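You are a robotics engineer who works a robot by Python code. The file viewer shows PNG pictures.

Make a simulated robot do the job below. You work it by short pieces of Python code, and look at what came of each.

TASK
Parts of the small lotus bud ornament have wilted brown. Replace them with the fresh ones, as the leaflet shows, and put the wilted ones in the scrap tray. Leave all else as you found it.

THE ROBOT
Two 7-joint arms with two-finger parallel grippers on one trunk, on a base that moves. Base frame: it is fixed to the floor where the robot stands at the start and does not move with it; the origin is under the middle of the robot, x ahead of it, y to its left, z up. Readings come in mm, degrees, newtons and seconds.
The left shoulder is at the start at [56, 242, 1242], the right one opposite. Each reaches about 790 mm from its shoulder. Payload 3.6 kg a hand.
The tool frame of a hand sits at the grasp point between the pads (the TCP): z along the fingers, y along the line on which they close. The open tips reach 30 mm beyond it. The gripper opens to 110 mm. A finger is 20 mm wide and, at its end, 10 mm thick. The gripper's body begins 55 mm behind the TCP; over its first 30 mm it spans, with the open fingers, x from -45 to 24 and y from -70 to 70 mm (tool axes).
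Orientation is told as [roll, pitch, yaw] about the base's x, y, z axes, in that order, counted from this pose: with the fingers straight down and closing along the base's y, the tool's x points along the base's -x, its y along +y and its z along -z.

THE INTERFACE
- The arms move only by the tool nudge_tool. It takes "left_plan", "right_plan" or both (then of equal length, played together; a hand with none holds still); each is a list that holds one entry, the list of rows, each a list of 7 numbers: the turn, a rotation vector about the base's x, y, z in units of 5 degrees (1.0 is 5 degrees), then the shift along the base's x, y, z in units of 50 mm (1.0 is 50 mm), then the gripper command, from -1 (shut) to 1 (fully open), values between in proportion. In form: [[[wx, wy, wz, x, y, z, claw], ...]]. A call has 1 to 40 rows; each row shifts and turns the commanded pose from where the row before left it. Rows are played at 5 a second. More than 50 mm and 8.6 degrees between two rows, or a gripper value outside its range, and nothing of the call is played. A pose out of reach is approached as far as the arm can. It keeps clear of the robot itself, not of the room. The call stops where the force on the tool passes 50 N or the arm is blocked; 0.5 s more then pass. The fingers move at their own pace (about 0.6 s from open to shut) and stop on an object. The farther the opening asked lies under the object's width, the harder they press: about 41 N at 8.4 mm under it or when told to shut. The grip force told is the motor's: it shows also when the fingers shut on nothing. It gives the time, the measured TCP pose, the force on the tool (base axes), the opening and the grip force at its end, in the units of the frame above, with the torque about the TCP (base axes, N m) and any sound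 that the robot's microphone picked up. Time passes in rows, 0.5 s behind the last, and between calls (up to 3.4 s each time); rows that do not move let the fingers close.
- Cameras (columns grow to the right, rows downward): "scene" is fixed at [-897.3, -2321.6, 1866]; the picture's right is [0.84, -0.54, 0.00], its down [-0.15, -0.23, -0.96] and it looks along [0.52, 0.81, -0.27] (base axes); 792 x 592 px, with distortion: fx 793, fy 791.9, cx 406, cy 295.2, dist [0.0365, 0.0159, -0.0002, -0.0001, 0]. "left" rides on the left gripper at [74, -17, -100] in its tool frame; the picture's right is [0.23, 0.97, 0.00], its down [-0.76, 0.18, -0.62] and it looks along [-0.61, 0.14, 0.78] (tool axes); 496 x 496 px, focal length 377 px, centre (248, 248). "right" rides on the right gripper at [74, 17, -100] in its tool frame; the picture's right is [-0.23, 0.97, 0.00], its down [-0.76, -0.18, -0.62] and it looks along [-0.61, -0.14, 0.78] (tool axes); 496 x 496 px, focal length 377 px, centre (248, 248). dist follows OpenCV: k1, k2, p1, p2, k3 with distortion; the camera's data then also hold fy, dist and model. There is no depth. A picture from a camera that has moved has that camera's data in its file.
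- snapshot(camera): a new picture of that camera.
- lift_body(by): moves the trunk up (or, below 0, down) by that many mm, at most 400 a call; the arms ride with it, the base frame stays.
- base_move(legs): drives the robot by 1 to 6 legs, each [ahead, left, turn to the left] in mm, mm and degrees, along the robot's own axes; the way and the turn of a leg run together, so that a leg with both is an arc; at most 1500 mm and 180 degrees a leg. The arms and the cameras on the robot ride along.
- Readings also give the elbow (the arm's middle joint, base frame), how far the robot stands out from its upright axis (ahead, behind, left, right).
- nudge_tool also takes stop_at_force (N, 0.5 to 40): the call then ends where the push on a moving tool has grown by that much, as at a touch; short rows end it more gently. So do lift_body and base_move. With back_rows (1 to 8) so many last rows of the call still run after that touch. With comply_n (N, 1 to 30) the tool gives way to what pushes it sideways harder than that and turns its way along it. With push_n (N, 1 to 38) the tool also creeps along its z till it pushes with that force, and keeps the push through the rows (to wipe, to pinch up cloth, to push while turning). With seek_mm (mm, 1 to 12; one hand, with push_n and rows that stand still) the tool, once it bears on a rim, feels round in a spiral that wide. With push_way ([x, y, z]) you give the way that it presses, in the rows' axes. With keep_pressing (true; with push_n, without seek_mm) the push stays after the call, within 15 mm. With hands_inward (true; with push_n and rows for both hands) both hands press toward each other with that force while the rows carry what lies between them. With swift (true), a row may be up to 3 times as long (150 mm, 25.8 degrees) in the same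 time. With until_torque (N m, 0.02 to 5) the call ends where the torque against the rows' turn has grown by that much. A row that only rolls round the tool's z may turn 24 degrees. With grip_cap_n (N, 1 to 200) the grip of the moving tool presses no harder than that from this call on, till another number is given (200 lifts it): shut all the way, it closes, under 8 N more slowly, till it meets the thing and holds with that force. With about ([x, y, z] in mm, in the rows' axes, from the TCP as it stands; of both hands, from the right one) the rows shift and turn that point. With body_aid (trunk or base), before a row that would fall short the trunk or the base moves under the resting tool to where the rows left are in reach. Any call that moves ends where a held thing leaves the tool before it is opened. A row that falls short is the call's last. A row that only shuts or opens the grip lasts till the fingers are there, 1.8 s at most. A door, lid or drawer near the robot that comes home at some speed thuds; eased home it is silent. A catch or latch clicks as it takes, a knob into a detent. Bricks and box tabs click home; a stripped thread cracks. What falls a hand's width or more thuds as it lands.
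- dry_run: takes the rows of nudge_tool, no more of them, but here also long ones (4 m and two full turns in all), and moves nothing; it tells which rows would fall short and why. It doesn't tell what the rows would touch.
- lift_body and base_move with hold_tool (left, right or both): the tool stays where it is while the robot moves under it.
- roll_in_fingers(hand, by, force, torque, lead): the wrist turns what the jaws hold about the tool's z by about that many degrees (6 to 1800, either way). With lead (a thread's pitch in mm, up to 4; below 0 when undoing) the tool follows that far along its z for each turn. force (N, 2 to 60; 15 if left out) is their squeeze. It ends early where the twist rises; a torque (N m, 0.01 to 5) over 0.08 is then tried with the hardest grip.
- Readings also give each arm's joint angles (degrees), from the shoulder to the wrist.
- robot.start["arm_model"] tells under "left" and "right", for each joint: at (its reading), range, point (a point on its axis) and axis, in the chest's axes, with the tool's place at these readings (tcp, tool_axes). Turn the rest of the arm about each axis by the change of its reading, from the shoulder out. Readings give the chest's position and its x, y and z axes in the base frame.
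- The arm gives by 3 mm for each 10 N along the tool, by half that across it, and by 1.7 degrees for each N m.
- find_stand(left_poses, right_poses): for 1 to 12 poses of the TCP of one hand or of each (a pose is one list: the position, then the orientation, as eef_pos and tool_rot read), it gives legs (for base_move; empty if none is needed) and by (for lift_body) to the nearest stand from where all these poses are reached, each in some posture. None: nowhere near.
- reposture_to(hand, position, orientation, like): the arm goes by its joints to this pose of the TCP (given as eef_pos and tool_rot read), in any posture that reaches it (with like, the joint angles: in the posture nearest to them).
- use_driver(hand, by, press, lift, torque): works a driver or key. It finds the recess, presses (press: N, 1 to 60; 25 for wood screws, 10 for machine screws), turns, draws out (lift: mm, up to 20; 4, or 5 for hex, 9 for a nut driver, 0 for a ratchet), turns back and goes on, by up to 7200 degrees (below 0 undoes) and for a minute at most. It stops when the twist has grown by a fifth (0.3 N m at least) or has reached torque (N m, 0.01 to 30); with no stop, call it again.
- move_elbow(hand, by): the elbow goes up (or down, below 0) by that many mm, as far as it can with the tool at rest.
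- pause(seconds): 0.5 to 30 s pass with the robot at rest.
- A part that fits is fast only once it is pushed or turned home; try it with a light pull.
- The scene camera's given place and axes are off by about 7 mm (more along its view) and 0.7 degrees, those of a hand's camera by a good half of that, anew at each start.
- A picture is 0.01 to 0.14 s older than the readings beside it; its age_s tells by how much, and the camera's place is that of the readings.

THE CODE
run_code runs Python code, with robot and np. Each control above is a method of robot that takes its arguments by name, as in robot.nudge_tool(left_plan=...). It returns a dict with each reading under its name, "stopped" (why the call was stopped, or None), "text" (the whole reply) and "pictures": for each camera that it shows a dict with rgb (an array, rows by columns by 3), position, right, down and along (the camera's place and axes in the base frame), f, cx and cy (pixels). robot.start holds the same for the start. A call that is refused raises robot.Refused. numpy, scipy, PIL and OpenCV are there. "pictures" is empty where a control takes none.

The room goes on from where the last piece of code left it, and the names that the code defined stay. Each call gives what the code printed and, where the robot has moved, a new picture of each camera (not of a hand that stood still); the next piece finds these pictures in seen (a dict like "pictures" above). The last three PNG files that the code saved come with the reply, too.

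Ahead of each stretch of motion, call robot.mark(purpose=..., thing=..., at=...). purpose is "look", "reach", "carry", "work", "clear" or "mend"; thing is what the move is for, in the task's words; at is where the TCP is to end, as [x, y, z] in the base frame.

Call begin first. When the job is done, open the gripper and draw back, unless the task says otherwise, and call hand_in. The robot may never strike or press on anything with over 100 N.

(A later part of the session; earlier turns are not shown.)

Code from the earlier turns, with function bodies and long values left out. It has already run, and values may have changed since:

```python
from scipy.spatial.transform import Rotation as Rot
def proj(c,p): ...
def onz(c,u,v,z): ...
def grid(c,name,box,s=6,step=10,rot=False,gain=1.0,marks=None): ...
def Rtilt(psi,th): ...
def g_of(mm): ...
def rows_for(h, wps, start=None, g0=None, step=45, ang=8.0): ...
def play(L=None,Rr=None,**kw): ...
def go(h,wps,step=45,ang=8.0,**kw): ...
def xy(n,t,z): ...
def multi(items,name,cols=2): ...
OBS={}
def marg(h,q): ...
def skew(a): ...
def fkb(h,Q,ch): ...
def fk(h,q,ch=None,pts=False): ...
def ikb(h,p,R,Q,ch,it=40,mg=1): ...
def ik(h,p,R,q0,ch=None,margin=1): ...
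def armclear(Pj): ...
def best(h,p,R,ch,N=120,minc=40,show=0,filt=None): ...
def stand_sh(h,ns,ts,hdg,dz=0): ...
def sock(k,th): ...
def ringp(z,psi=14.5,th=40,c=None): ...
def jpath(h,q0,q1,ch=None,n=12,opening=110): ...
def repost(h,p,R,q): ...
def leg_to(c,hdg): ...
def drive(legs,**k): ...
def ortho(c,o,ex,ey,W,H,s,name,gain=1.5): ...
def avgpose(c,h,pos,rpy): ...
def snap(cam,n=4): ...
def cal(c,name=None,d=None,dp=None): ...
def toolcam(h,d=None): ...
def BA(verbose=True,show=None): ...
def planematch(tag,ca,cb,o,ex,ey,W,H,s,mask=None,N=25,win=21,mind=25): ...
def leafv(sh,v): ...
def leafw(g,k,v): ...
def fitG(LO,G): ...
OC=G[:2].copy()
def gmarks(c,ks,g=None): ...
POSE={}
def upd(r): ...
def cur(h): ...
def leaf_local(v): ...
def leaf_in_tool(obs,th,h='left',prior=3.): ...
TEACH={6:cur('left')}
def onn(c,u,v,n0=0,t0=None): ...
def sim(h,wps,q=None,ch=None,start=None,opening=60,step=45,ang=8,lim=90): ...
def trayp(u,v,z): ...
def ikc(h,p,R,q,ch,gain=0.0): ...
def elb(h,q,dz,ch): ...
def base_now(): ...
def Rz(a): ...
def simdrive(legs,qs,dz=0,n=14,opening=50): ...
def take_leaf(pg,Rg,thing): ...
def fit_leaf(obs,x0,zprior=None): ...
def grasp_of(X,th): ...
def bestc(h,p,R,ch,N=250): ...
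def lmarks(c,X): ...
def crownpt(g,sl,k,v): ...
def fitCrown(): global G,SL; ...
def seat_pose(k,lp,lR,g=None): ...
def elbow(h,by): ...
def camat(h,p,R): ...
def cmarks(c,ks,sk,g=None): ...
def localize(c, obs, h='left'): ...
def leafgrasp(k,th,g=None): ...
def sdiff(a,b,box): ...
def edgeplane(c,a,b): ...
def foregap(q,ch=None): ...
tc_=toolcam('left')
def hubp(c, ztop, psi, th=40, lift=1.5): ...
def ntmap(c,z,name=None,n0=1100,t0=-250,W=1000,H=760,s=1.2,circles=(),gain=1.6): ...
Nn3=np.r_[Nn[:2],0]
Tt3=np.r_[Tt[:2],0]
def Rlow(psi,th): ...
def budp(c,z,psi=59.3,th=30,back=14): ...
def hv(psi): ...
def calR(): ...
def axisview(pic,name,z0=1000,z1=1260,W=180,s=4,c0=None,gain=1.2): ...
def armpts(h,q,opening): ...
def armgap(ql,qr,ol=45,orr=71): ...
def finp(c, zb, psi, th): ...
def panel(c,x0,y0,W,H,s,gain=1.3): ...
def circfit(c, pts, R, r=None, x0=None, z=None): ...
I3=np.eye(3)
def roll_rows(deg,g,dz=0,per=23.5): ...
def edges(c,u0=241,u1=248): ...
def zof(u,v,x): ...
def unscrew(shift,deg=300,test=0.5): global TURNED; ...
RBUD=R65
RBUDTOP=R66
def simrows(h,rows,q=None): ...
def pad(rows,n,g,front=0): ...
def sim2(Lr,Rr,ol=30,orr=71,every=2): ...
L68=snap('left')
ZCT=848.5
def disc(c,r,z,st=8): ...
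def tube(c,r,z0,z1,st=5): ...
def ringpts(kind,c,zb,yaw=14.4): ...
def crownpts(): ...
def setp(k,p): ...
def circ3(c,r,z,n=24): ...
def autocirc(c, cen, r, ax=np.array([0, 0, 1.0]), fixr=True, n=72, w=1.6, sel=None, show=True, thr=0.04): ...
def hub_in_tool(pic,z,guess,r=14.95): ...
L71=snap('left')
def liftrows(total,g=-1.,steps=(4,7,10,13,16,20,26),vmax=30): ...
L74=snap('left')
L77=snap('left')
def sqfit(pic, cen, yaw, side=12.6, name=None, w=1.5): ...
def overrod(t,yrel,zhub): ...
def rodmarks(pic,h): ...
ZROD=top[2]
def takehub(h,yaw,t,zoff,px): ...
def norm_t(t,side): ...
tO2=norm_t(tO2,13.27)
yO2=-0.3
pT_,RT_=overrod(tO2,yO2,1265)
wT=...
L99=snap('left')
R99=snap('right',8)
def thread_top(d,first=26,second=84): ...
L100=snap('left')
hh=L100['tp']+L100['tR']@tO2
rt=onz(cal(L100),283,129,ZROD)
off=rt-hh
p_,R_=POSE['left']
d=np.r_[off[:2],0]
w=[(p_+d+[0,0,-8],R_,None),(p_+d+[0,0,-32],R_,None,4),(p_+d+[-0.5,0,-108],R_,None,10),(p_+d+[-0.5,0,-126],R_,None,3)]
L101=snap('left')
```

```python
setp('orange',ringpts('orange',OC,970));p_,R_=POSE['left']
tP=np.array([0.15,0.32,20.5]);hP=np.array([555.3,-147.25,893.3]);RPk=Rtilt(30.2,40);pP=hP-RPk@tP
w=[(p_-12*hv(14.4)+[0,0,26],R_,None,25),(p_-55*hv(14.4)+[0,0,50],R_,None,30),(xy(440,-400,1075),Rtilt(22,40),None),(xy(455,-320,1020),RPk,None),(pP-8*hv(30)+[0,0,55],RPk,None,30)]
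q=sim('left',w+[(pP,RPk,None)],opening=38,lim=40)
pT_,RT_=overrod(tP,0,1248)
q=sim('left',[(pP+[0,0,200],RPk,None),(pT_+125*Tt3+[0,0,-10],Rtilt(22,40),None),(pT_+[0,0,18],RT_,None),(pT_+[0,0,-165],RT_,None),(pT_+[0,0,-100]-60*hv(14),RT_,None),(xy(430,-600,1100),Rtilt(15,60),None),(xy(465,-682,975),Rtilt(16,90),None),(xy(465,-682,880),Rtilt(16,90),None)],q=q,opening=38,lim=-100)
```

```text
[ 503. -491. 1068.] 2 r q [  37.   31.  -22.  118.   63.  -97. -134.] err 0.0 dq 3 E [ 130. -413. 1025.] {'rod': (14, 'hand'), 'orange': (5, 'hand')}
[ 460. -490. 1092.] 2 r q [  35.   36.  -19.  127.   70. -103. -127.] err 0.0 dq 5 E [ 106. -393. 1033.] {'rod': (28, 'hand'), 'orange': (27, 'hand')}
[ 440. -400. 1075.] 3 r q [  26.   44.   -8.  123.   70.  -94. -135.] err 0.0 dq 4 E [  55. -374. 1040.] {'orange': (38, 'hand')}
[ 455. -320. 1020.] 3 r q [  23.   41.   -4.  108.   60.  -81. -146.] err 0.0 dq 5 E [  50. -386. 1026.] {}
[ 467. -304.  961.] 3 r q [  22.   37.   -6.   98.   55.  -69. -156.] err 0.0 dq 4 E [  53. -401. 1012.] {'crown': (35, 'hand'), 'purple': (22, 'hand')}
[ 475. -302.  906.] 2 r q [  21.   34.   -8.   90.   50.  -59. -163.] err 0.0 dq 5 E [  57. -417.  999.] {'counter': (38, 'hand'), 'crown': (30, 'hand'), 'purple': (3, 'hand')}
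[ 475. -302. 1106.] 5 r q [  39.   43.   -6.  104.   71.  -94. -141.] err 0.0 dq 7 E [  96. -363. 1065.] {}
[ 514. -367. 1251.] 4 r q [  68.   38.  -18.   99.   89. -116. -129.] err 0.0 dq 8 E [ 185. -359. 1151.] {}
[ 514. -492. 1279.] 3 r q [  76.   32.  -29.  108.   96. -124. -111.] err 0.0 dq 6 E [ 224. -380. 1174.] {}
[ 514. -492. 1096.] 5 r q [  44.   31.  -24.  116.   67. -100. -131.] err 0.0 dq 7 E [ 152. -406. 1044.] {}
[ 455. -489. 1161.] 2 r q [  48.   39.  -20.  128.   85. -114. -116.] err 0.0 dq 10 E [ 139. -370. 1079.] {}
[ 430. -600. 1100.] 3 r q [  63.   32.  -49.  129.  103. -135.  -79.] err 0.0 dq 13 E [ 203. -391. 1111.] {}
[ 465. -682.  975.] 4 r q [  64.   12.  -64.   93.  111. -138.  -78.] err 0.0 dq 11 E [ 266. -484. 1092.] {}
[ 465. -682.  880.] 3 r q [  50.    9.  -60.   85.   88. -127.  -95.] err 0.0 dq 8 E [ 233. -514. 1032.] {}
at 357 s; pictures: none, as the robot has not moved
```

```python
robot.mark(purpose="reach",thing="purple ring",at=[float(a) for a in pP])
r=play([[0.]*6+[g_of(37.5)]]+rows_for('left',w,g0=g_of(37.5),step=40))
L102=snap('left');h,y=sqfit(L102,hP,30.4)
```

```text
t 360.5 stopped None
left [531.9, -158.4, 961.1] [0.1, 49.7, -150.1] F [0.4, 0.4, -0.2] T [0.02, 0.01, 0.01] open 37.9 grip 0.0 q [  21.   39.   -6.   99.   56.  -69. -155.] elb [159.3, -366.2, 1015.2]
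  > left joints allow a turn about the tool's z of: [40.0, -360.0]
square [555.15, -145.63, 893.3] yaw 30.71 side 12.88 mad 0.052 | in tool [-34.43, -1.06, 63.76] yaw rel 0.92
at 361 s; pictures: scene, left
```

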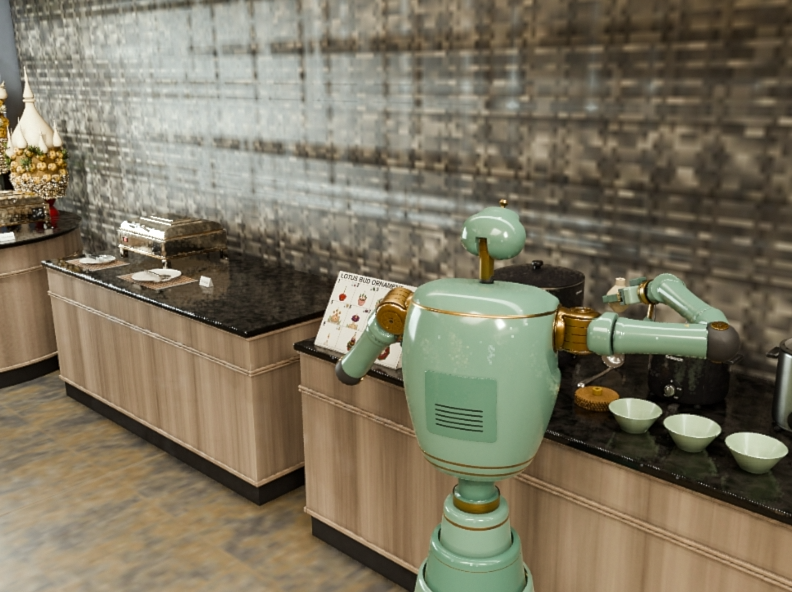

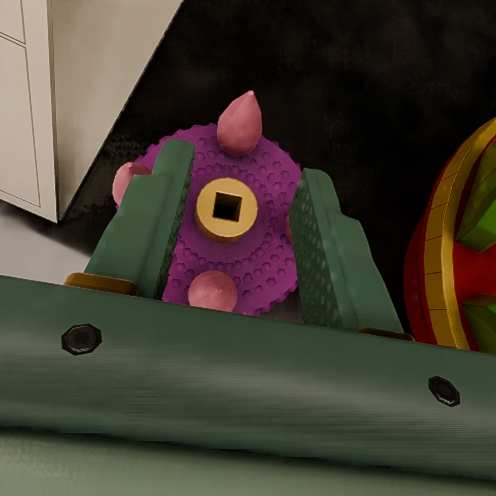

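```python
L103,tP2,yP2=takehub(np.array([555.2,-146.0,893.8]),30.5,tP,-13.0,None)
multi([(L74,(100,60,390,300),2.2,dict(gain=1.3,step=20)),(L103,(100,60,390,300),2.2,dict(gain=1.3,step=20))],'a.png')
```

```text
t 362.0 stopped None
left [543.9, -154.6, 907.9] [-0.3, 49.9, -149.4] F [0.0, 0.5, -0.4] T [0.0, 0.02, 0.05] open 37.9 grip 0.1 q [  22.   38.  -14.   90.   49.  -56. -157.] elb [164.5, -365.7, 1014.6]
  > left joints allow a turn about the tool's z of: [120.0, -360.0]
square [555.13, -146.82, 893.8] yaw 30.45 side 12.92 mad 0.034 | in tool [-1.96, -1.28, 19.6] yaw rel -0.6
error in tool [-2.2 -1.2 -1. ]
t 362.5 stopped None
left [541.9, -154.4, 907.1] [-0.4, 49.9, -149.6] F [0.2, 0.9, 0.9] T [0.07, 0.06, -0.03] open 28.8 grip 41.0 q [  22.   39.  -14.   90.   50.  -56. -157.] elb [163.2, -368.5, 1014.5]
  > left joints allow a turn about the tool's z of: [120.0, -360.0]
square [554.39, -147.54, 894.1] yaw 30.64 side 12.91 mad 0.033 | in tool [-1.3, 0.14, 18.63] yaw rel -0.28
at 363 s; pictures: scene, left, a.png
```

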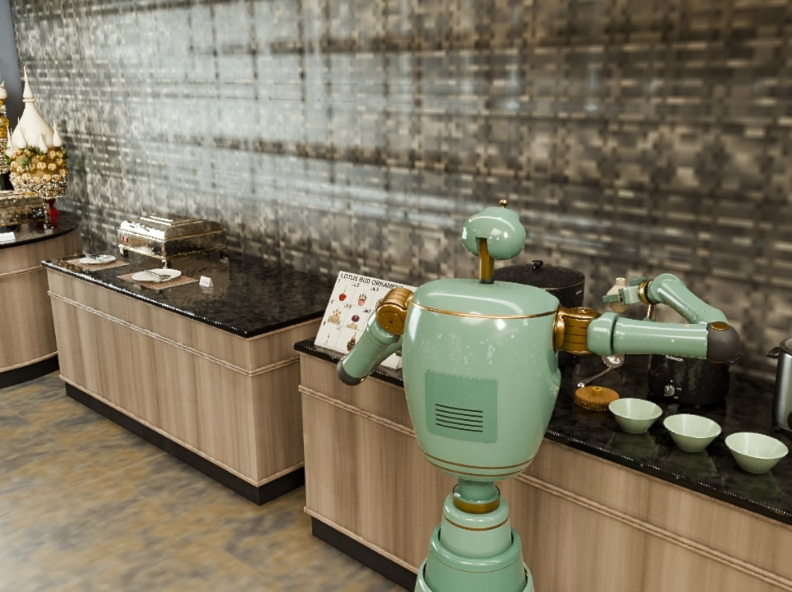

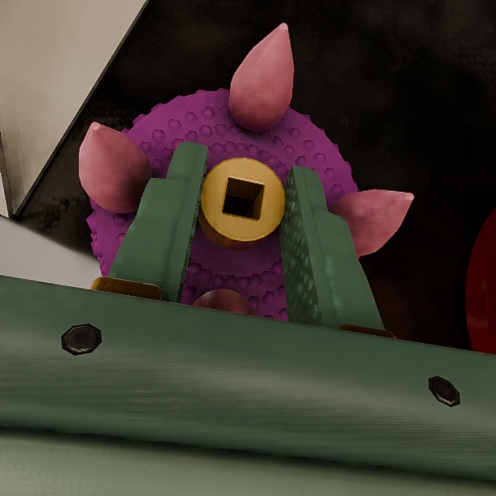

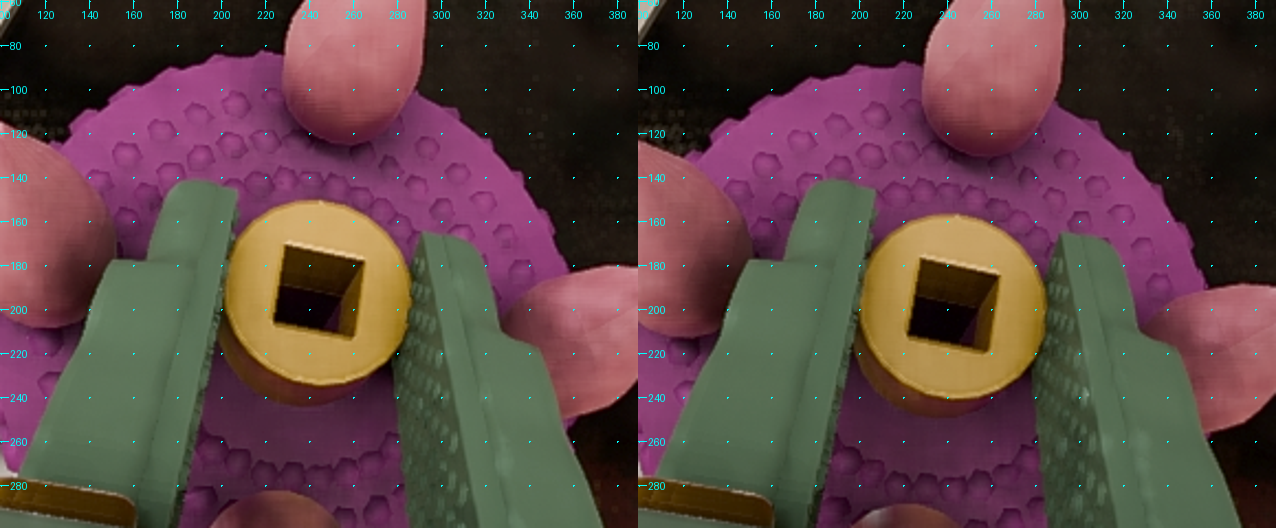

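```python
tP2=tc_['position']+(tP2-tc_['position'])*13.0/12.91;print(tP2);yP2=-0.1
OBS.pop('purple')
pT_,RT_=overrod(tP2,yP2,1247)
p_,R_=POSE['left']
wT=[(p_+[0,0,20],R_,None,10),(p_+[0,0,190],R_,None),(pT_+140*Tt3-20*Nn3+[0,0,-20],Rtilt(23,40),None),(pT_+60*Tt3+[0,0,20],RT_,None,35),(pT_+[0,0,18],RT_,None,25),(pT_,RT_,None,9)]
sim('left',wT,opening=30,lim=60)
robot.mark(purpose="carry",thing="purple ring",at=[float(a) for a in overrod(tP2,yP2,1083)[0]])
r=go('left',wT)
L104=snap('left');R104=snap('right',8);print(L104['tp']+L104['tR']@tP2)
axisview(R104,'a.png',z0=1150,z1=1290,W=160,s=6,gain=1.0)
```

```text
[-1.8  0.2 19.4]
[ 476. -302.  927.] 2 r q [  23.   40.  -13.   92.   51.  -59. -155.] err 0.0 dq 2 E [  53. -394. 1019.] {'leaflet': (57, 'hand'), 'counter': (49, 'hand'), 'crown': (30, 'hand')}
[ 476. -302. 1097.] 4 r q [  39.   47.  -12.  104.   70.  -88. -139.] err 0.0 dq 7 E [  82. -350. 1079.] {'crown': (33, 'hand')}
[ 497. -352. 1241.] 4 r q [  66.   45.  -20.  101.   90. -110. -129.] err 0.0 dq 7 E [ 154. -340. 1154.] {}
[ 517. -432. 1281.] 3 r q [  76.   38.  -27.  102.   97. -116. -124.] err 0.0 dq 3 E [ 198. -358. 1181.] {}
[ 517. -492. 1279.] 3 r q [  78.   34.  -33.  108.   96. -119. -112.] err 0.0 dq 4 E [ 216. -371. 1186.] {}
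[ 517. -492. 1261.] 2 r q [  75.   35.  -32.  109.   94. -117. -113.] err 0.0 dq 2 E [ 211. -370. 1172.] {'rod': (45, 'hand')}
t 366.5 stopped None
left [636.5, -324.9, 1260.6] [-0.1, 50.3, -165.6] F [-0.3, 0.2, -1.5] T [-0.04, 0.01, 0.0] open 28.8 grip 40.6 q [  75.   35.  -33.  110.   93. -116. -113.] elb [303.4, -294.5, 1173.7]
  > left joints allow a turn about the tool's z of: [60.0, -280.0]
[ 649.5 -322.  1246.8]
view from [  485. -1096.  1200.] ex [0.98, 0.21, -0.0]
at 367 s; pictures: scene, left, a.png
```

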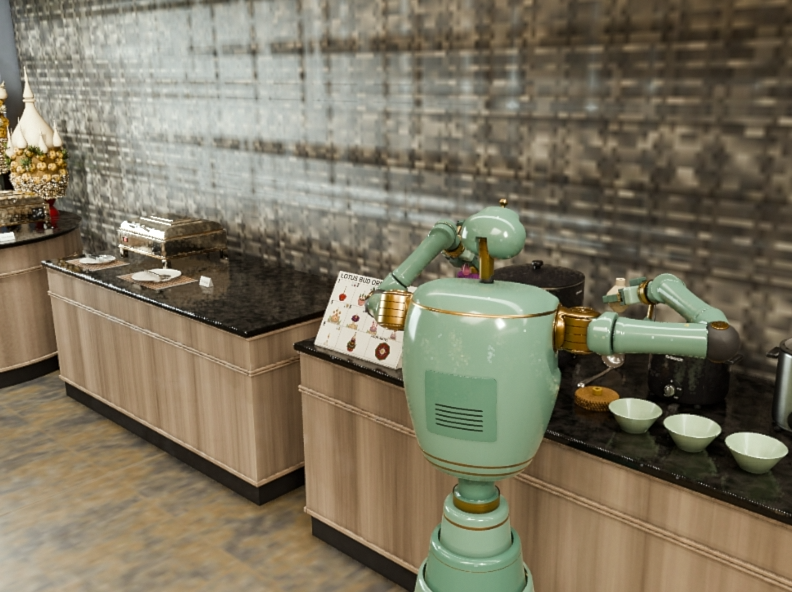

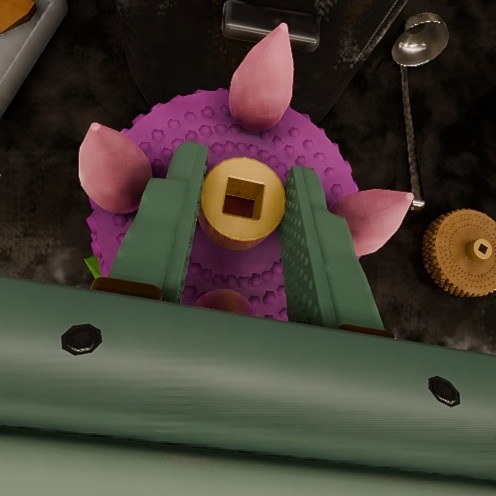

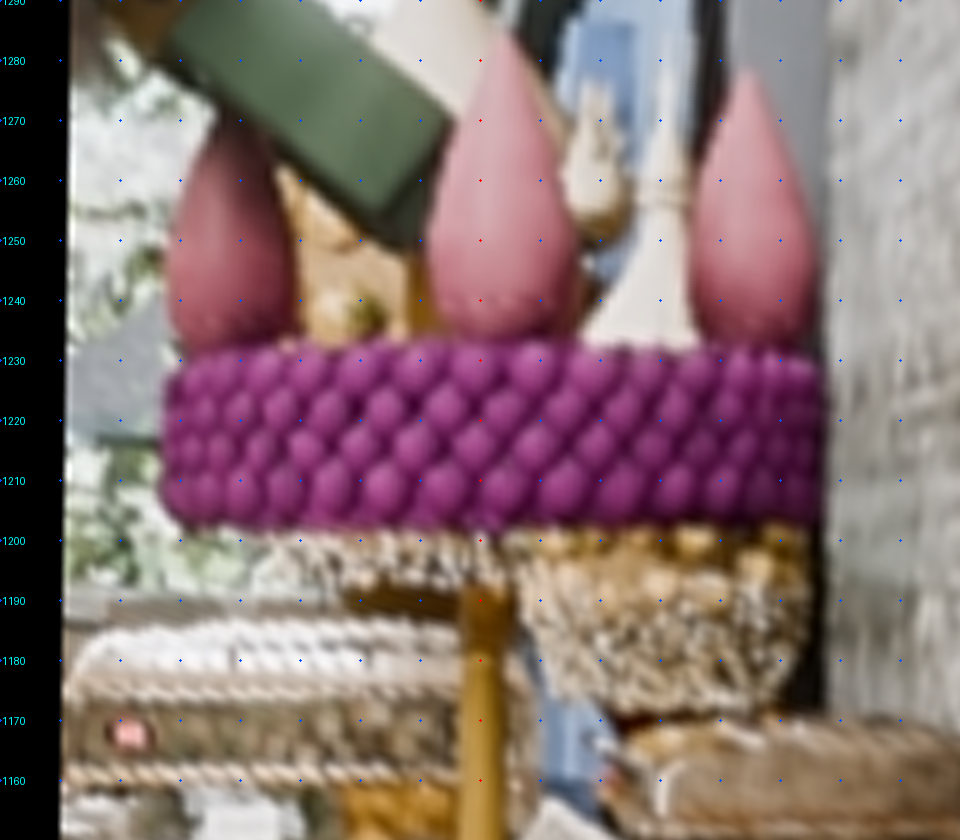

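```python
ok=thread_top(-1.2*np.array([0.98,0.21,0])+0.2*hv(104.4))
L105=snap('left');hh=L105['tp']+L105['tR']@tP2;print(ok,hh)
grid(L105,'a.png',(190,60,350,240),5.5,gain=1.2,marks=proj(cal(L105),np.r_[circ3(hh,3,ZROD,12),circ3(hh,4,hh[2],12)]))
```

```text
t 368.2 stopped None
left [634.5, -324.1, 1235.4] [-0.1, 50.3, -165.6] F [-0.2, 0.2, -1.4] T [-0.05, -0.01, 0.0] open 28.8 grip 40.6 q [  70.   36.  -33.  112.   90. -113. -115.] elb [295.6, -292.8, 1157.9]
  > left joints allow a turn about the tool's z of: [50.0, -280.0]
t 369.6 stopped None
left [635.2, -326.1, 1149.1] [-0.1, 50.3, -165.6] F [0.4, -0.2, -0.9] T [-0.02, 0.06, -0.01] open 28.8 grip 41.1 q [  56.   37.  -32.  116.   76. -102. -122.] elb [266.1, -307.7, 1098.0]
  > left joints allow a turn about the tool's z of: [50.0, -330.0]
True [ 648.  -322.7 1134.6]
at 370 s; pictures: scene, left, a.png
```

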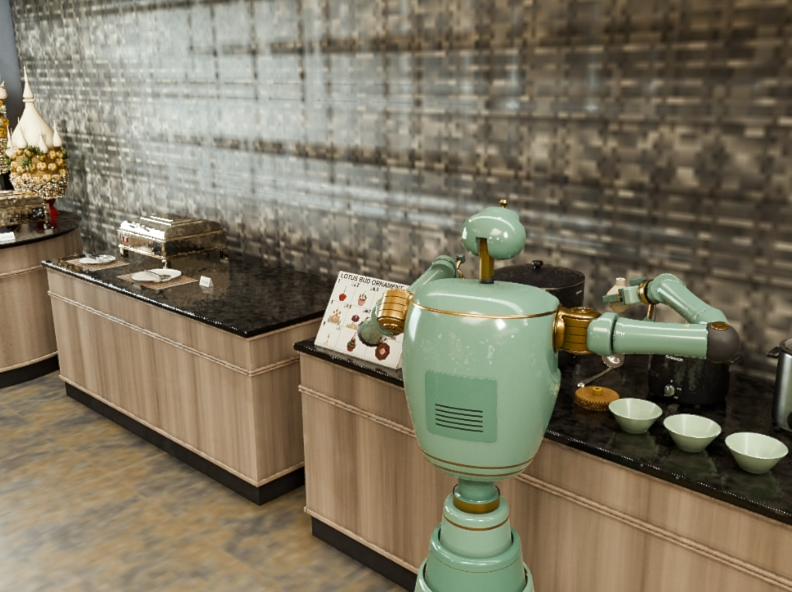

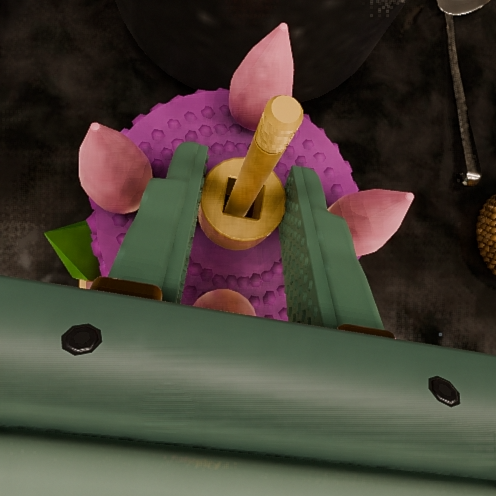

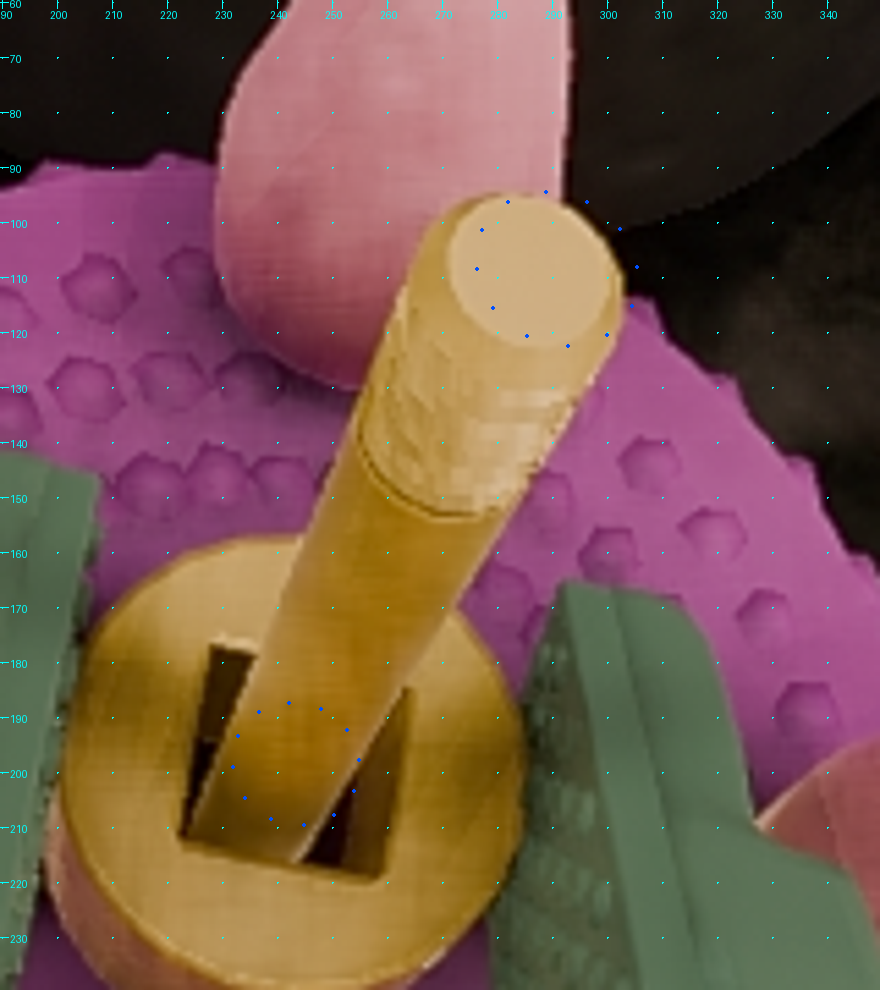

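```python
rt=onz(cal(L105),285.8,108.7,ZROD);off=rt-hh;print('rod - hole: fwd',off@hv(14.4),'left',off@hv(104.4))
p_,R_=POSE['left'];d=np.r_[off[:2],0]*0.9
w=[(p_+d+[0,0,-6],R_,None),(p_+d+[0,0,-30],R_,None,4),(p_+d+[0,0,-44],R_,None,5),(p_+d+[0,0,-60],R_,None,3)]
r=go('left',w,stop_at_force=10)
L106=snap('left');print(POSE['left'][0]-p_,L106['tp']+L106['tR']@tP2,TEACH['purple'][0])
multi([(L71,(0,0,496,340),1.3,dict(gain=1.3,step=50)),(L106,(0,0,496,340),1.3,dict(gain=1.3,step=50))],'a.png')
```

```text
rod - hole: fwd -0.35926761367906035 left 0.9812242095659391
t 373.4 stopped stopped in row 16 (left hand): the force on the tool changed by as much as was asked; the commanded pose now lies on the row's line, as far along as the tool got
left [633.7, -324.0, 1098.5] [-0.2, 50.6, -165.5] F [-0.1, -0.2, 0.7] T [-0.03, 0.0, -0.07] open 28.8 grip 41.4 q [  48.   37.  -31.  116.   68.  -94. -127.] elb [248.6, -322.0, 1069.4]
  > left joints allow a turn about the tool's z of: [50.0, -250.0]
  > stopped in row 16 (left hand): the force on the tool changed by as much as was asked; the commanded pose now lies on the row's line, as far along as the tool got
[ -1.5   2.1 -50.6] [ 646.9 -321.8 1084.7] [ 633.6 -325.7 1097.6]
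at 373 s; pictures: scene, left, a.png
```

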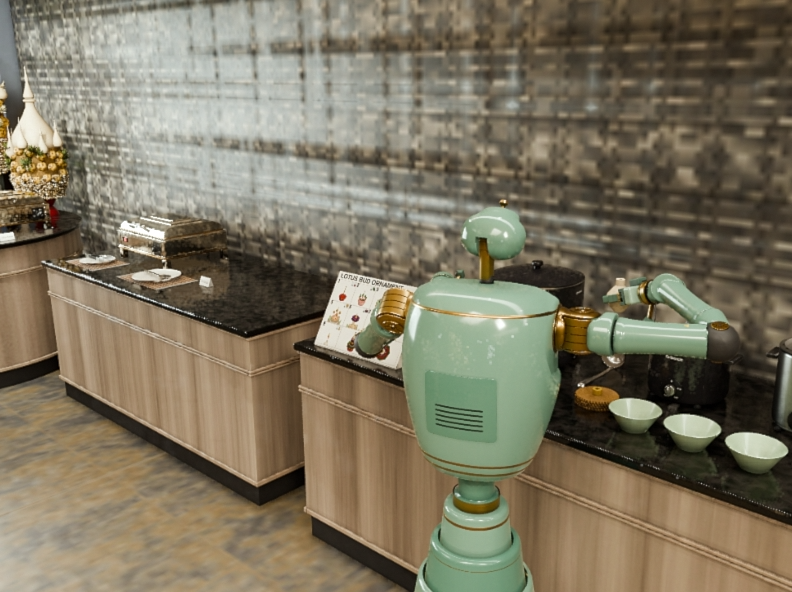

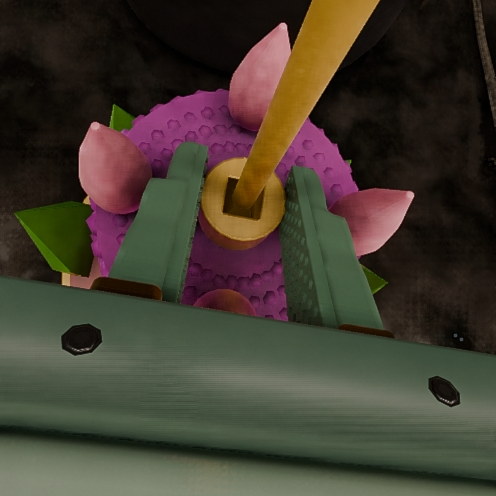

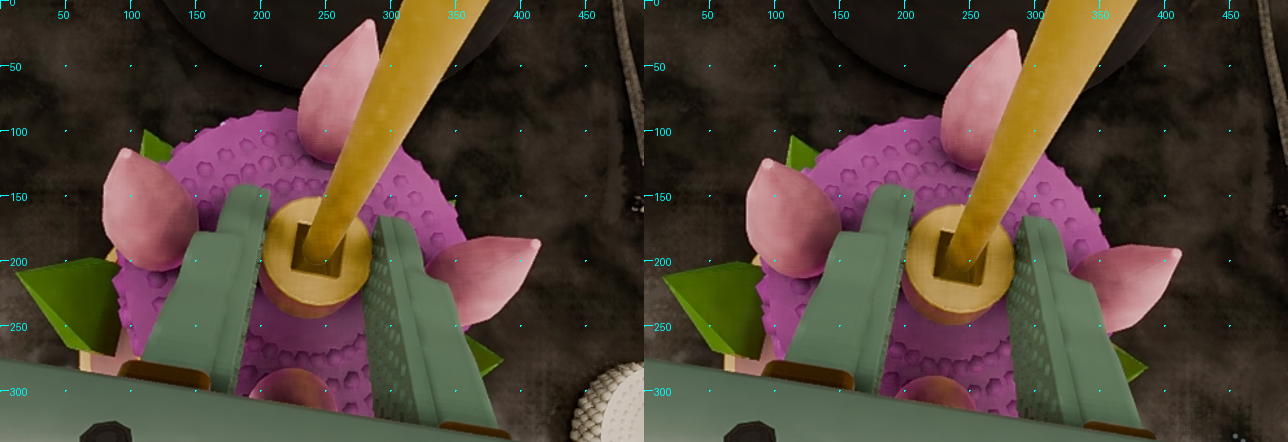

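```python
setp('purple',ringpts('purple',OC,1040));p_,R_=POSE['left']
pF,RF=TEACH['fin_park'];RF=Rtilt(16,90);pF=np.array([640.3,-523.7,880.7])
w=[(p_-10*hv(14.4)+[0,0,26],R_,None,25),(p_-62*hv(14.4)+[0,0,48],R_,None,30),(xy(425,-600,1090),Rtilt(15,58),g_of(44)),(pF+[0,0,125],Rtilt(16,84),g_of(48)),(pF+[0,0,55],RF,None,35)]
q=sim('left',w+[(pF,RF,None)],opening=44,lim=40)
robot.mark(purpose="reach",thing="gold finial",at=[float(a) for a in pF])
r=play([[0.]*6+[g_of(37.5)]]+rows_for('left',w,g0=g_of(37.5),step=40))
L107=snap('left');cc=cal(L107)
grid(L107,'a.png',(170,70,320,260),5,gain=2,marks=proj(cc,np.r_[circ3(pF,13.9,ZCT+17),circ3(pF,13.9,ZCT),[[pF[0],pF[1],ZCT+71]]]))
```

```text
[ 506. -490. 1124.] 2 r q [  50.   39.  -31.  118.   72.  -98. -124.] err 0.0 dq 2 E [ 148. -373. 1082.] {'rod': (18, 'hand'), 'purple': (5, 'hand')}
[ 454. -488. 1146.] 2 r q [  49.   46.  -27.  129.   80. -103. -117.] err 0.0 dq 6 E [ 115. -349. 1098.] {'rod': (31, 'hand'), 'purple': (21, 'hand')}
[ 425. -600. 1090.] 3 r q [  63.   35.  -52.  131.   96. -128.  -81.] err 0.0 dq 12 E [ 191. -381. 1113.] {'purple': (17, 'hand')}
[ 465. -684. 1006.] 4 r q [  69.   15.  -66.   99.  109. -133.  -77.] err 0.0 dq 9 E [ 270. -468. 1114.] {}
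[ 465. -684.  936.] 2 r q [  61.   12.  -66.   90.  102. -130.  -86.] err 0.0 dq 5 E [ 257. -490. 1075.] {'crown': (40, 'hand'), 'finial': (20, 'hand')}
[ 465. -684.  881.] 2 r q [  54.   10.  -64.   85.   90. -123.  -95.] err 0.0 dq 6 E [ 239. -505. 1044.] {'counter': (8, 'hand'), 'crown': (27, 'hand'), 'finial': (8, 'hand')}
t 377.1 stopped None
left [643.0, -523.7, 936.4] [0.2, -0.5, -164.0] F [-0.2, -0.1, 0.0] T [-0.01, 0.02, 0.03] open 47.7 grip 0.1 q [  62.   12.  -68.   90.  103. -128.  -86.] elb [389.6, -390.4, 1082.3]
  > left joints allow a turn about the tool's z of: [90.0, -270.0]
at 377 s; pictures: scene, left, a.png
```

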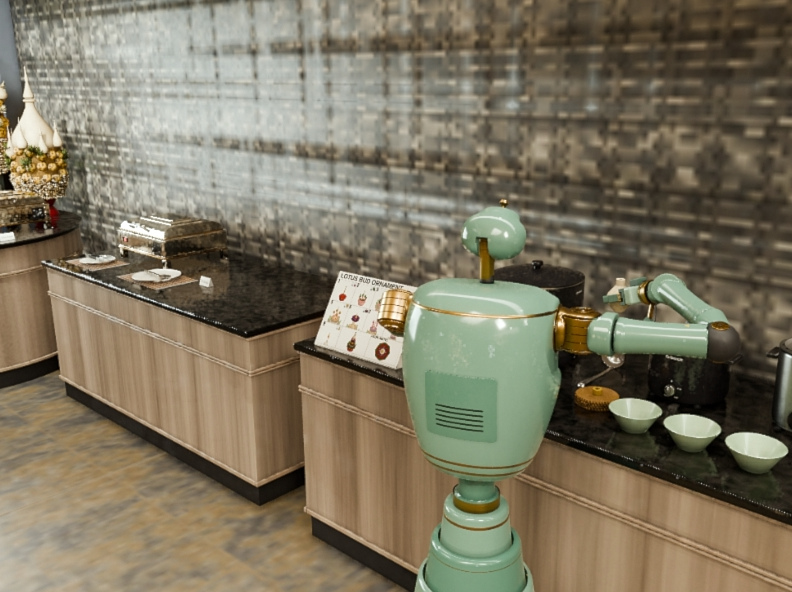

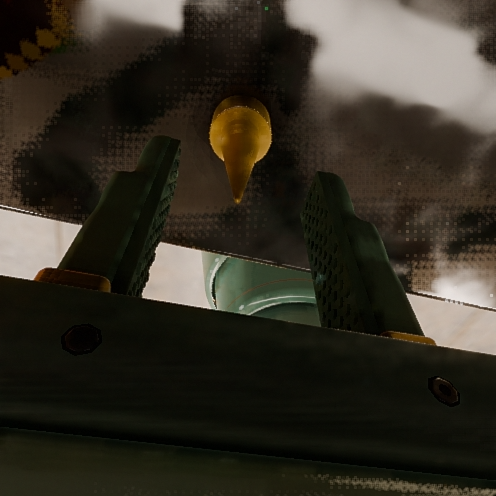

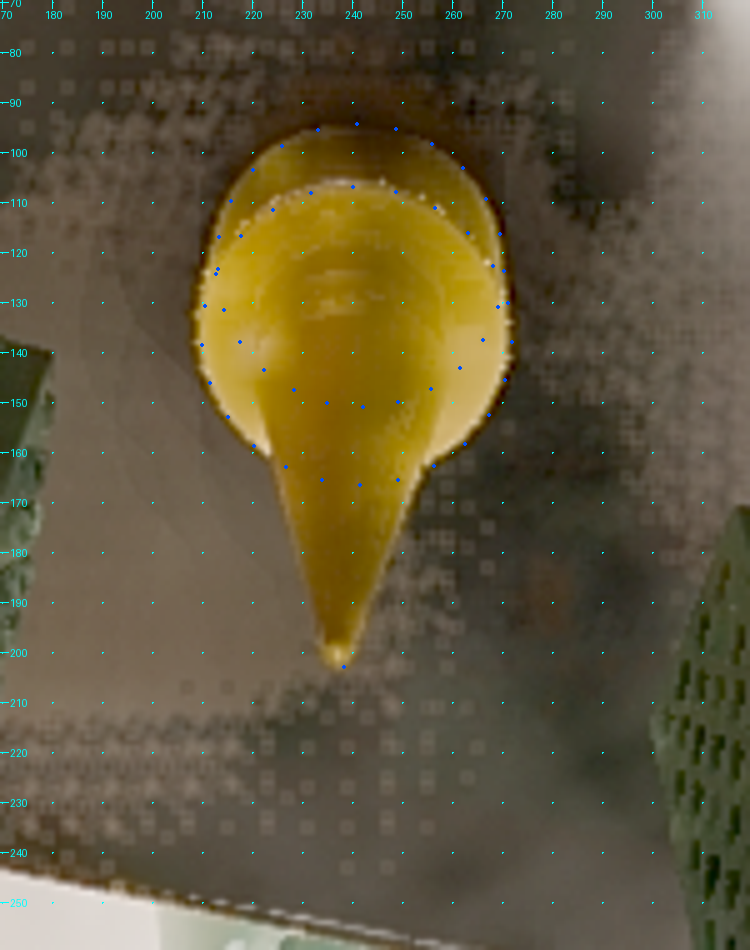

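```python
pF2=pF+[0.2,0.4,0.5]
r=go('left',[(pF2+[0,0,14],RF,g_of(40),20),(pF2+[0,0,4],RF,None,10),(pF2,RF,None,4)])
L108=snap('left');print(POSE['left'][0]-pF2)
multi([(L68,(170,100,320,320),4,dict(gain=2.2)),(L108,(170,100,320,320),4,dict(gain=2.2))],'a.png')
```

```text
t 378.5 stopped None
left [638.3, -522.6, 880.0] [-0.2, 0.0, -164.0] F [0.5, 1.2, -0.9] T [-0.01, -0.02, -0.02] open 39.6 grip 0.0 q [  55.   11.  -66.   86.   90. -122.  -94.] elb [373.9, -410.5, 1048.4]
  > left joints allow a turn about the tool's z of: [70.0, -260.0]
[-2.2  0.7 -1.2]
at 378 s; pictures: scene, left, a.png
```

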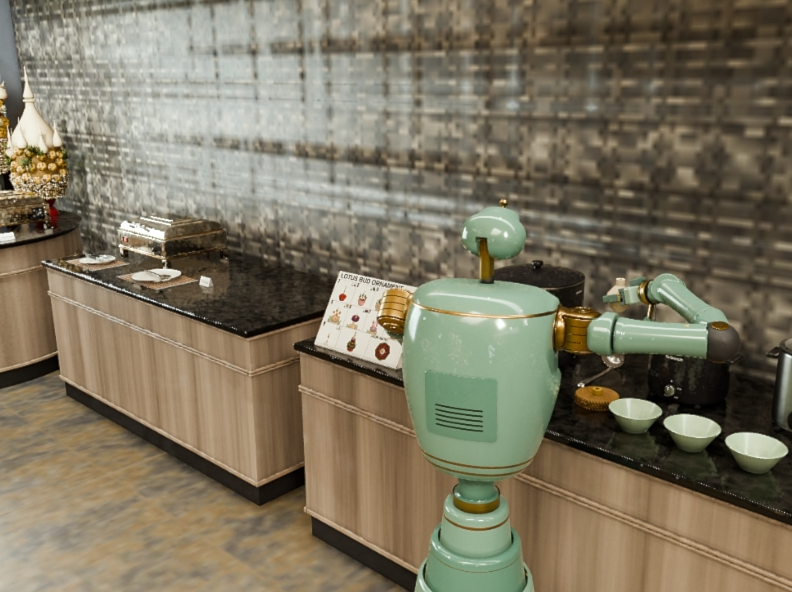

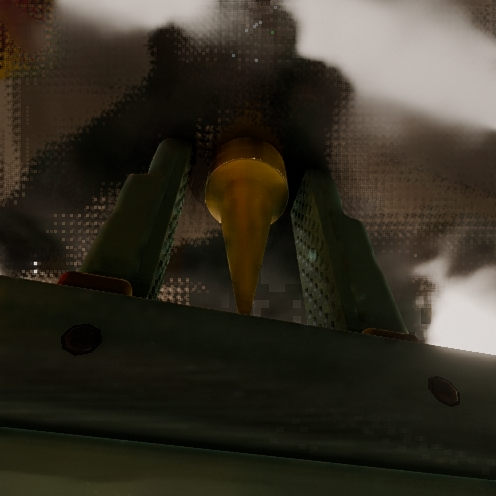

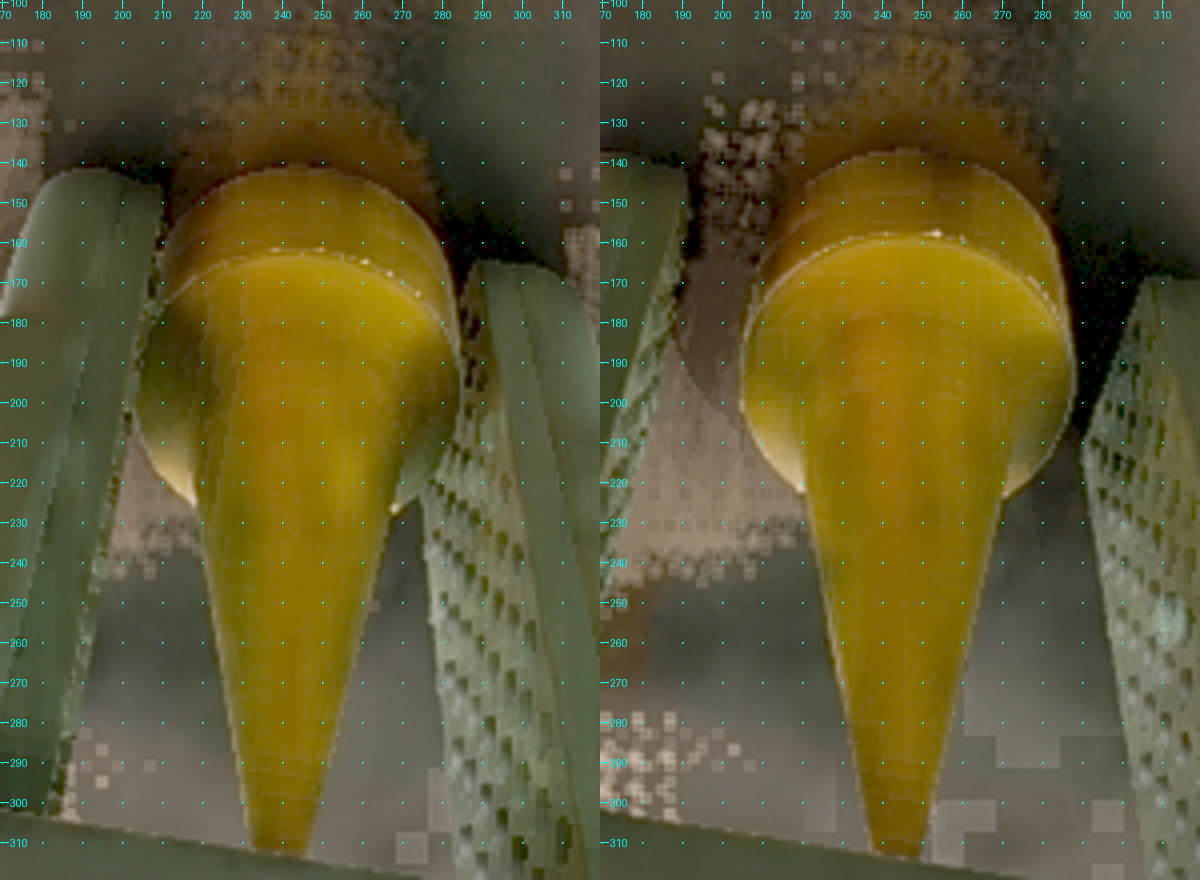

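```python
a=circfit(tc_,[(243,161.7),(202.5,200),(284.7,198),(221,166.5),(267,166.5),(218,226),(268.5,228)],I3,13.9,[0,0,14])
b=circfit(tc_,[(246,157.3),(204.7,195),(288,194),(222,163),(270,162.5),(220.5,223),(270.5,224.5)],I3,13.9,[0,0,14])
p_,R_=POSE['left'];sh=R_@np.array([b[0]-0.1,b[1]-a[1],0]);print(sh)
r=play(rows_for('left',[(p_+sh,R_,g_of(35))])+[[0.]*6+[g_of(35)]]+[[0.]*6+[-1.]])
L109=snap('left')
multi([(L68,(170,100,320,320),4,dict(gain=2.2)),(L109,(170,100,320,320),4,dict(gain=2.2))],'a.png')
```

```text
[0.19, 0.02, 15.06] res [-0.12, -0.18, -0.42, 0.15, 0.27, -0.0, 0.27]
[1.79, 0.5, 15.07] res [-0.12, -0.21, -0.26, 0.16, 0.21, 0.08, 0.13]
[ 1.8  0.  -0. ]
t 379.4 stopped None
left [639.9, -524.7, 880.3] [0.0, 0.1, -164.0] F [0.8, 0.1, -0.3] T [0.01, -0.03, -0.01] open 26.5 grip 41.4 q [  55.   11.  -66.   86.   90. -122.  -95.] elb [378.2, -411.6, 1050.6]
  > left joints allow a turn about the tool's z of: [70.0, -260.0]
at 379 s; pictures: scene, left, a.png
```

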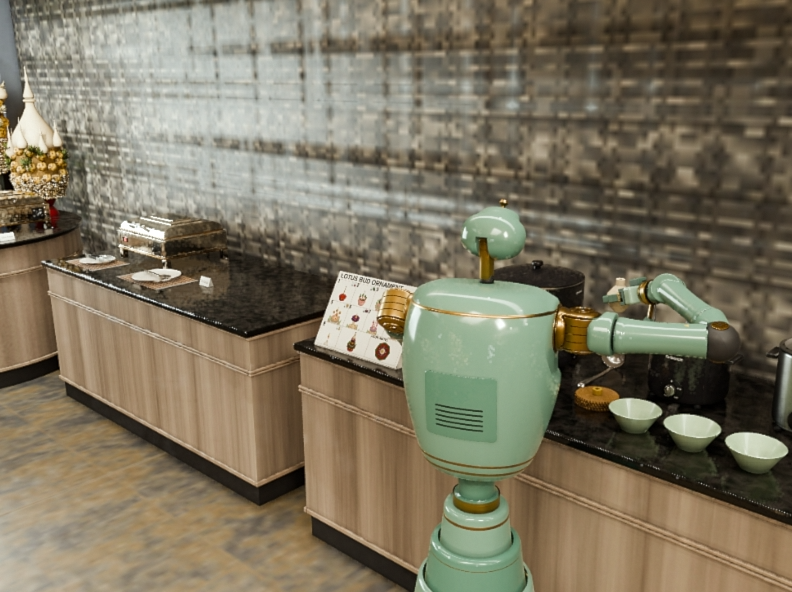

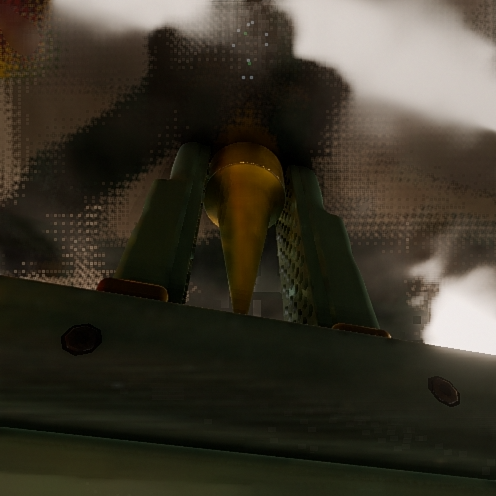

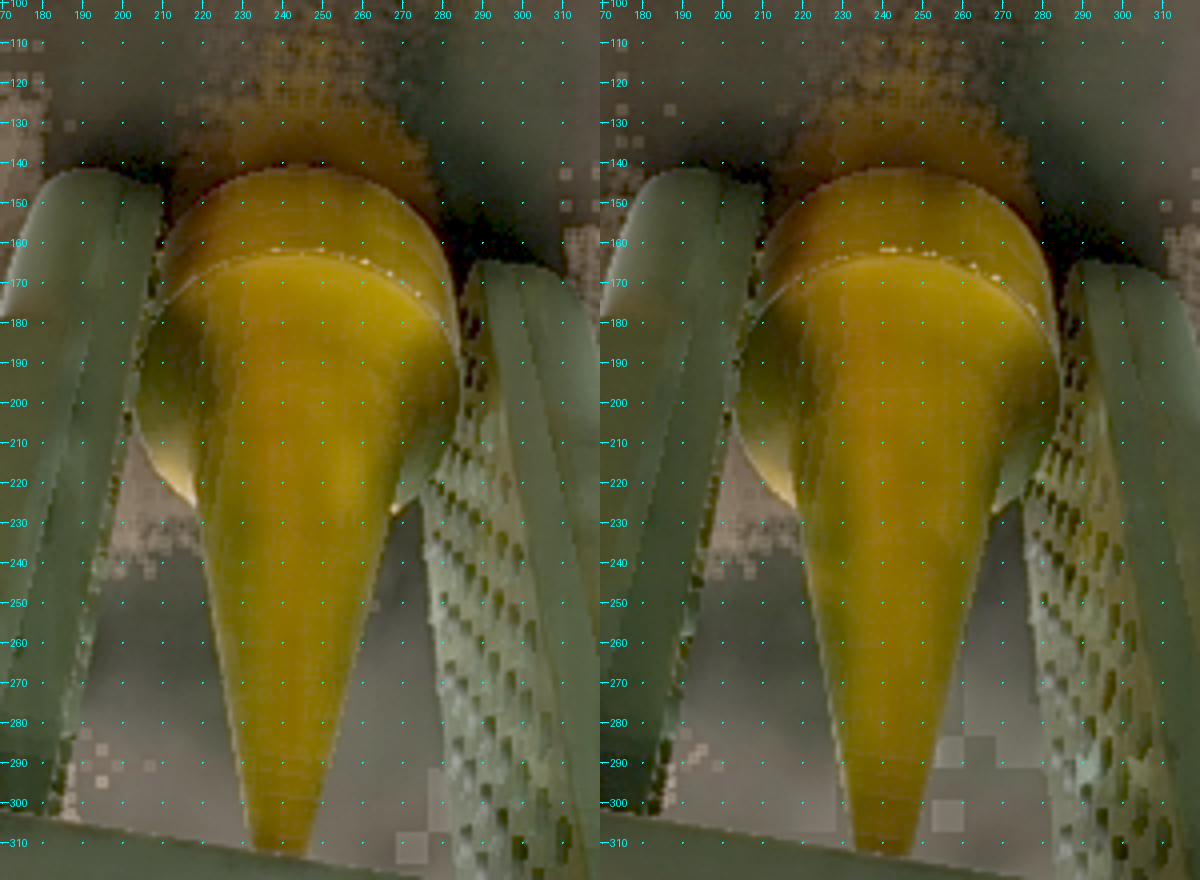

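```python
OBS.pop('finial');p_,R_=POSE['left']
pbt=np.array([642.2,-331.5,1246.0]);Rbt=TEACH['bud_top'][1];print(TEACH['bud_top'][0],RBUDTOP['tp'],TEACH['bud'][0],RBUD['tp'])
Lr=rows_for('left',[(p_+[0,0,15],R_,None),(p_+[0,0,100],Rtilt(18,90),None),(xy(455,-660,1140),Rtilt(28,90),None),(xy(445,-520,1230),Rtilt(58,90),None),(xy(462,-345,1243),Rtilt(100,90),None)],ang=8.4)
nL=len(Lr)
Rr=rows_for('right',[(pbt-110*Tt3+[0,0,14],Rbt,None),(pbt-30*Tt3+[0,0,18],Rbt,None,28),(pbt+[0,0,17],Rbt,None,16),(pbt+[0,0,2],Rbt,None,8)])
front=8;n=front+len(Rr);print(nL,n)
Lr=Lr+[[0,0,114/(n-nL)/5,0,0,0,-1.]]*(n-nL);Rr=pad(Rr,n,-1.,front);print(Lr[-1]);sim2(Lr,Rr)
```

```text
[ 642.2 -331.7 1246.2] [ 642.  -331.8 1246.8] [ 642.  -330.9 1130.7] [ 642.2 -332.3 1131.7]
16 24
[0, 0, 2.85, 0, 0, 0, -1.0]
1 [ 464. -685.  939.] [  61.   12.  -66.   91.  102. -130.  -84.] 0.0 | [ 554. -994. 1236.] [ 90.  95. -73. 128. 131. -37. -17.] 0.0 gap 246 {'crown': 44}
3 [ 461. -679. 1021.] [  74.   15.  -68.   96.  120. -136.  -70.] 0.0 | [ 554. -994. 1236.] [ 90.  95. -73. 128. 131. -37. -17.] 0.0 gap 235 {}
5 [ 456. -666. 1101.] [  87.   17.  -71.   97.  135. -137.  -61.] 0.0 | [ 554. -994. 1236.] [ 90.  95. -73. 128. 131. -37. -17.] 0.0 gap 225 {}
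7 [ 452. -625. 1163.] [  98.   24.  -73.   97.  146. -138.  -54.] 0.0 | [ 554. -994. 1236.] [ 90.  95. -73. 128. 131. -37. -17.] 0.0 gap 263 {}
9 [ 447. -555. 1208.] [ 106.   32.  -76.   93.  154. -139.  -48.] 0.0 | [ 546. -909. 1241.] [ 90.  81. -70. 134.  90. -38.  29.] 0.0 gap 241 {}
11 [ 447. -485. 1234.] [ 112.   38.  -81.   86.  157. -141.  -43.] 0.0 | [ 539. -823. 1246.] [ 93.  62. -71. 134.  69. -53.  62.] 0.0 gap 225 {}
13 [ 454. -415. 1239.] [ 114.   41.  -84.   76.  155. -142.  -39.] 0.0 | [ 532. -738. 1251.] [ 95.  42. -74. 127.  61. -69.  79.] 0.0 gap 215 {}
15 [ 461. -345. 1244.] [ 115.   41.  -86.   61.  152. -144.  -37.] 0.0 | [ 524. -653. 1257.] [ 97.  24. -76. 116.  58. -78.  88.] 0.0 gap 214 {}
17 [ 461. -345. 1244.] [ 119.   41.  -95.   61.  152. -137.  -14.] 0.0 | [ 521. -584. 1260.] [ 98.  11. -78. 102.  56. -79.  90.] 0.0 gap 154 {}
19 [ 461. -345. 1244.] [ 123.   40. -103.   61.  154. -132.   10.] 0.0 | [ 521. -530. 1263.] [ 99.   2. -78.  90.  54. -76.  87.] 0.0 gap 82 {}
21 [ 461. -345. 1244.] [ 126.   39. -110.   61.  155. -126.   34.] 0.0 | [ 521. -500. 1262.] [100.  -4. -79.  82.  53. -73.  85.] 0.0 gap 52 {}
23 [ 461. -345. 1244.] [ 130.   38. -118.   61.  158. -121.   59.] 0.0 | [ 521. -500. 1247.] [ 98.  -4. -80.  83.  51. -72.  86.] 0.0 gap 68 {}
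at 379 s; pictures: none, as the robot has not moved
```

```python
robot.mark(purpose="carry",thing="lotus bud and gold finial",at=[float(a) for a in TEACH['bud'][0]])
r=play(Lr,Rr)
R110=snap('right',8);L110=snap('left');print(R110['tp']-RBUDTOP['tp'],np.degrees(Rot.from_matrix(R110['tR']@RBUDTOP['tR'].T).as_rotvec()))
multi([(RBUDTOP,(150,0,280,130),5,dict(gain=1.2)),(R110,(150,0,280,130),5,dict(gain=1.2))],'a.png')
```

```text
t 384.7 stopped None
left [542.6, -197.6, 1242.8] [0.0, 0.2, 34.0] F [0.1, 0.4, -1.8] T [0.02, -0.03, 0.03] open 26.5 grip 41.2 q [ 128.   38. -115.   60.  156. -123.   60.] elb [277.6, -306.5, 1376.4]
right [643.4, -330.8, 1249.1] [-0.1, -69.6, 67.9] F [-0.2, -0.3, -1.5] T [-0.01, 0.02, 0.02] open 70.2 grip 32.4 q [ 97.  -4. -79.  82.  51. -72.  85.] elb [704.3, -754.6, 1260.1]
  > left joints allow a turn about the tool's z of: [260.0, -120.0]
  > right joints allow a turn about the tool's z of: [120.0, -310.0]
[0.4 1.  2.7] [-0.1 -0.1 -0.1]
at 385 s; pictures: scene, right, left, a.png
```

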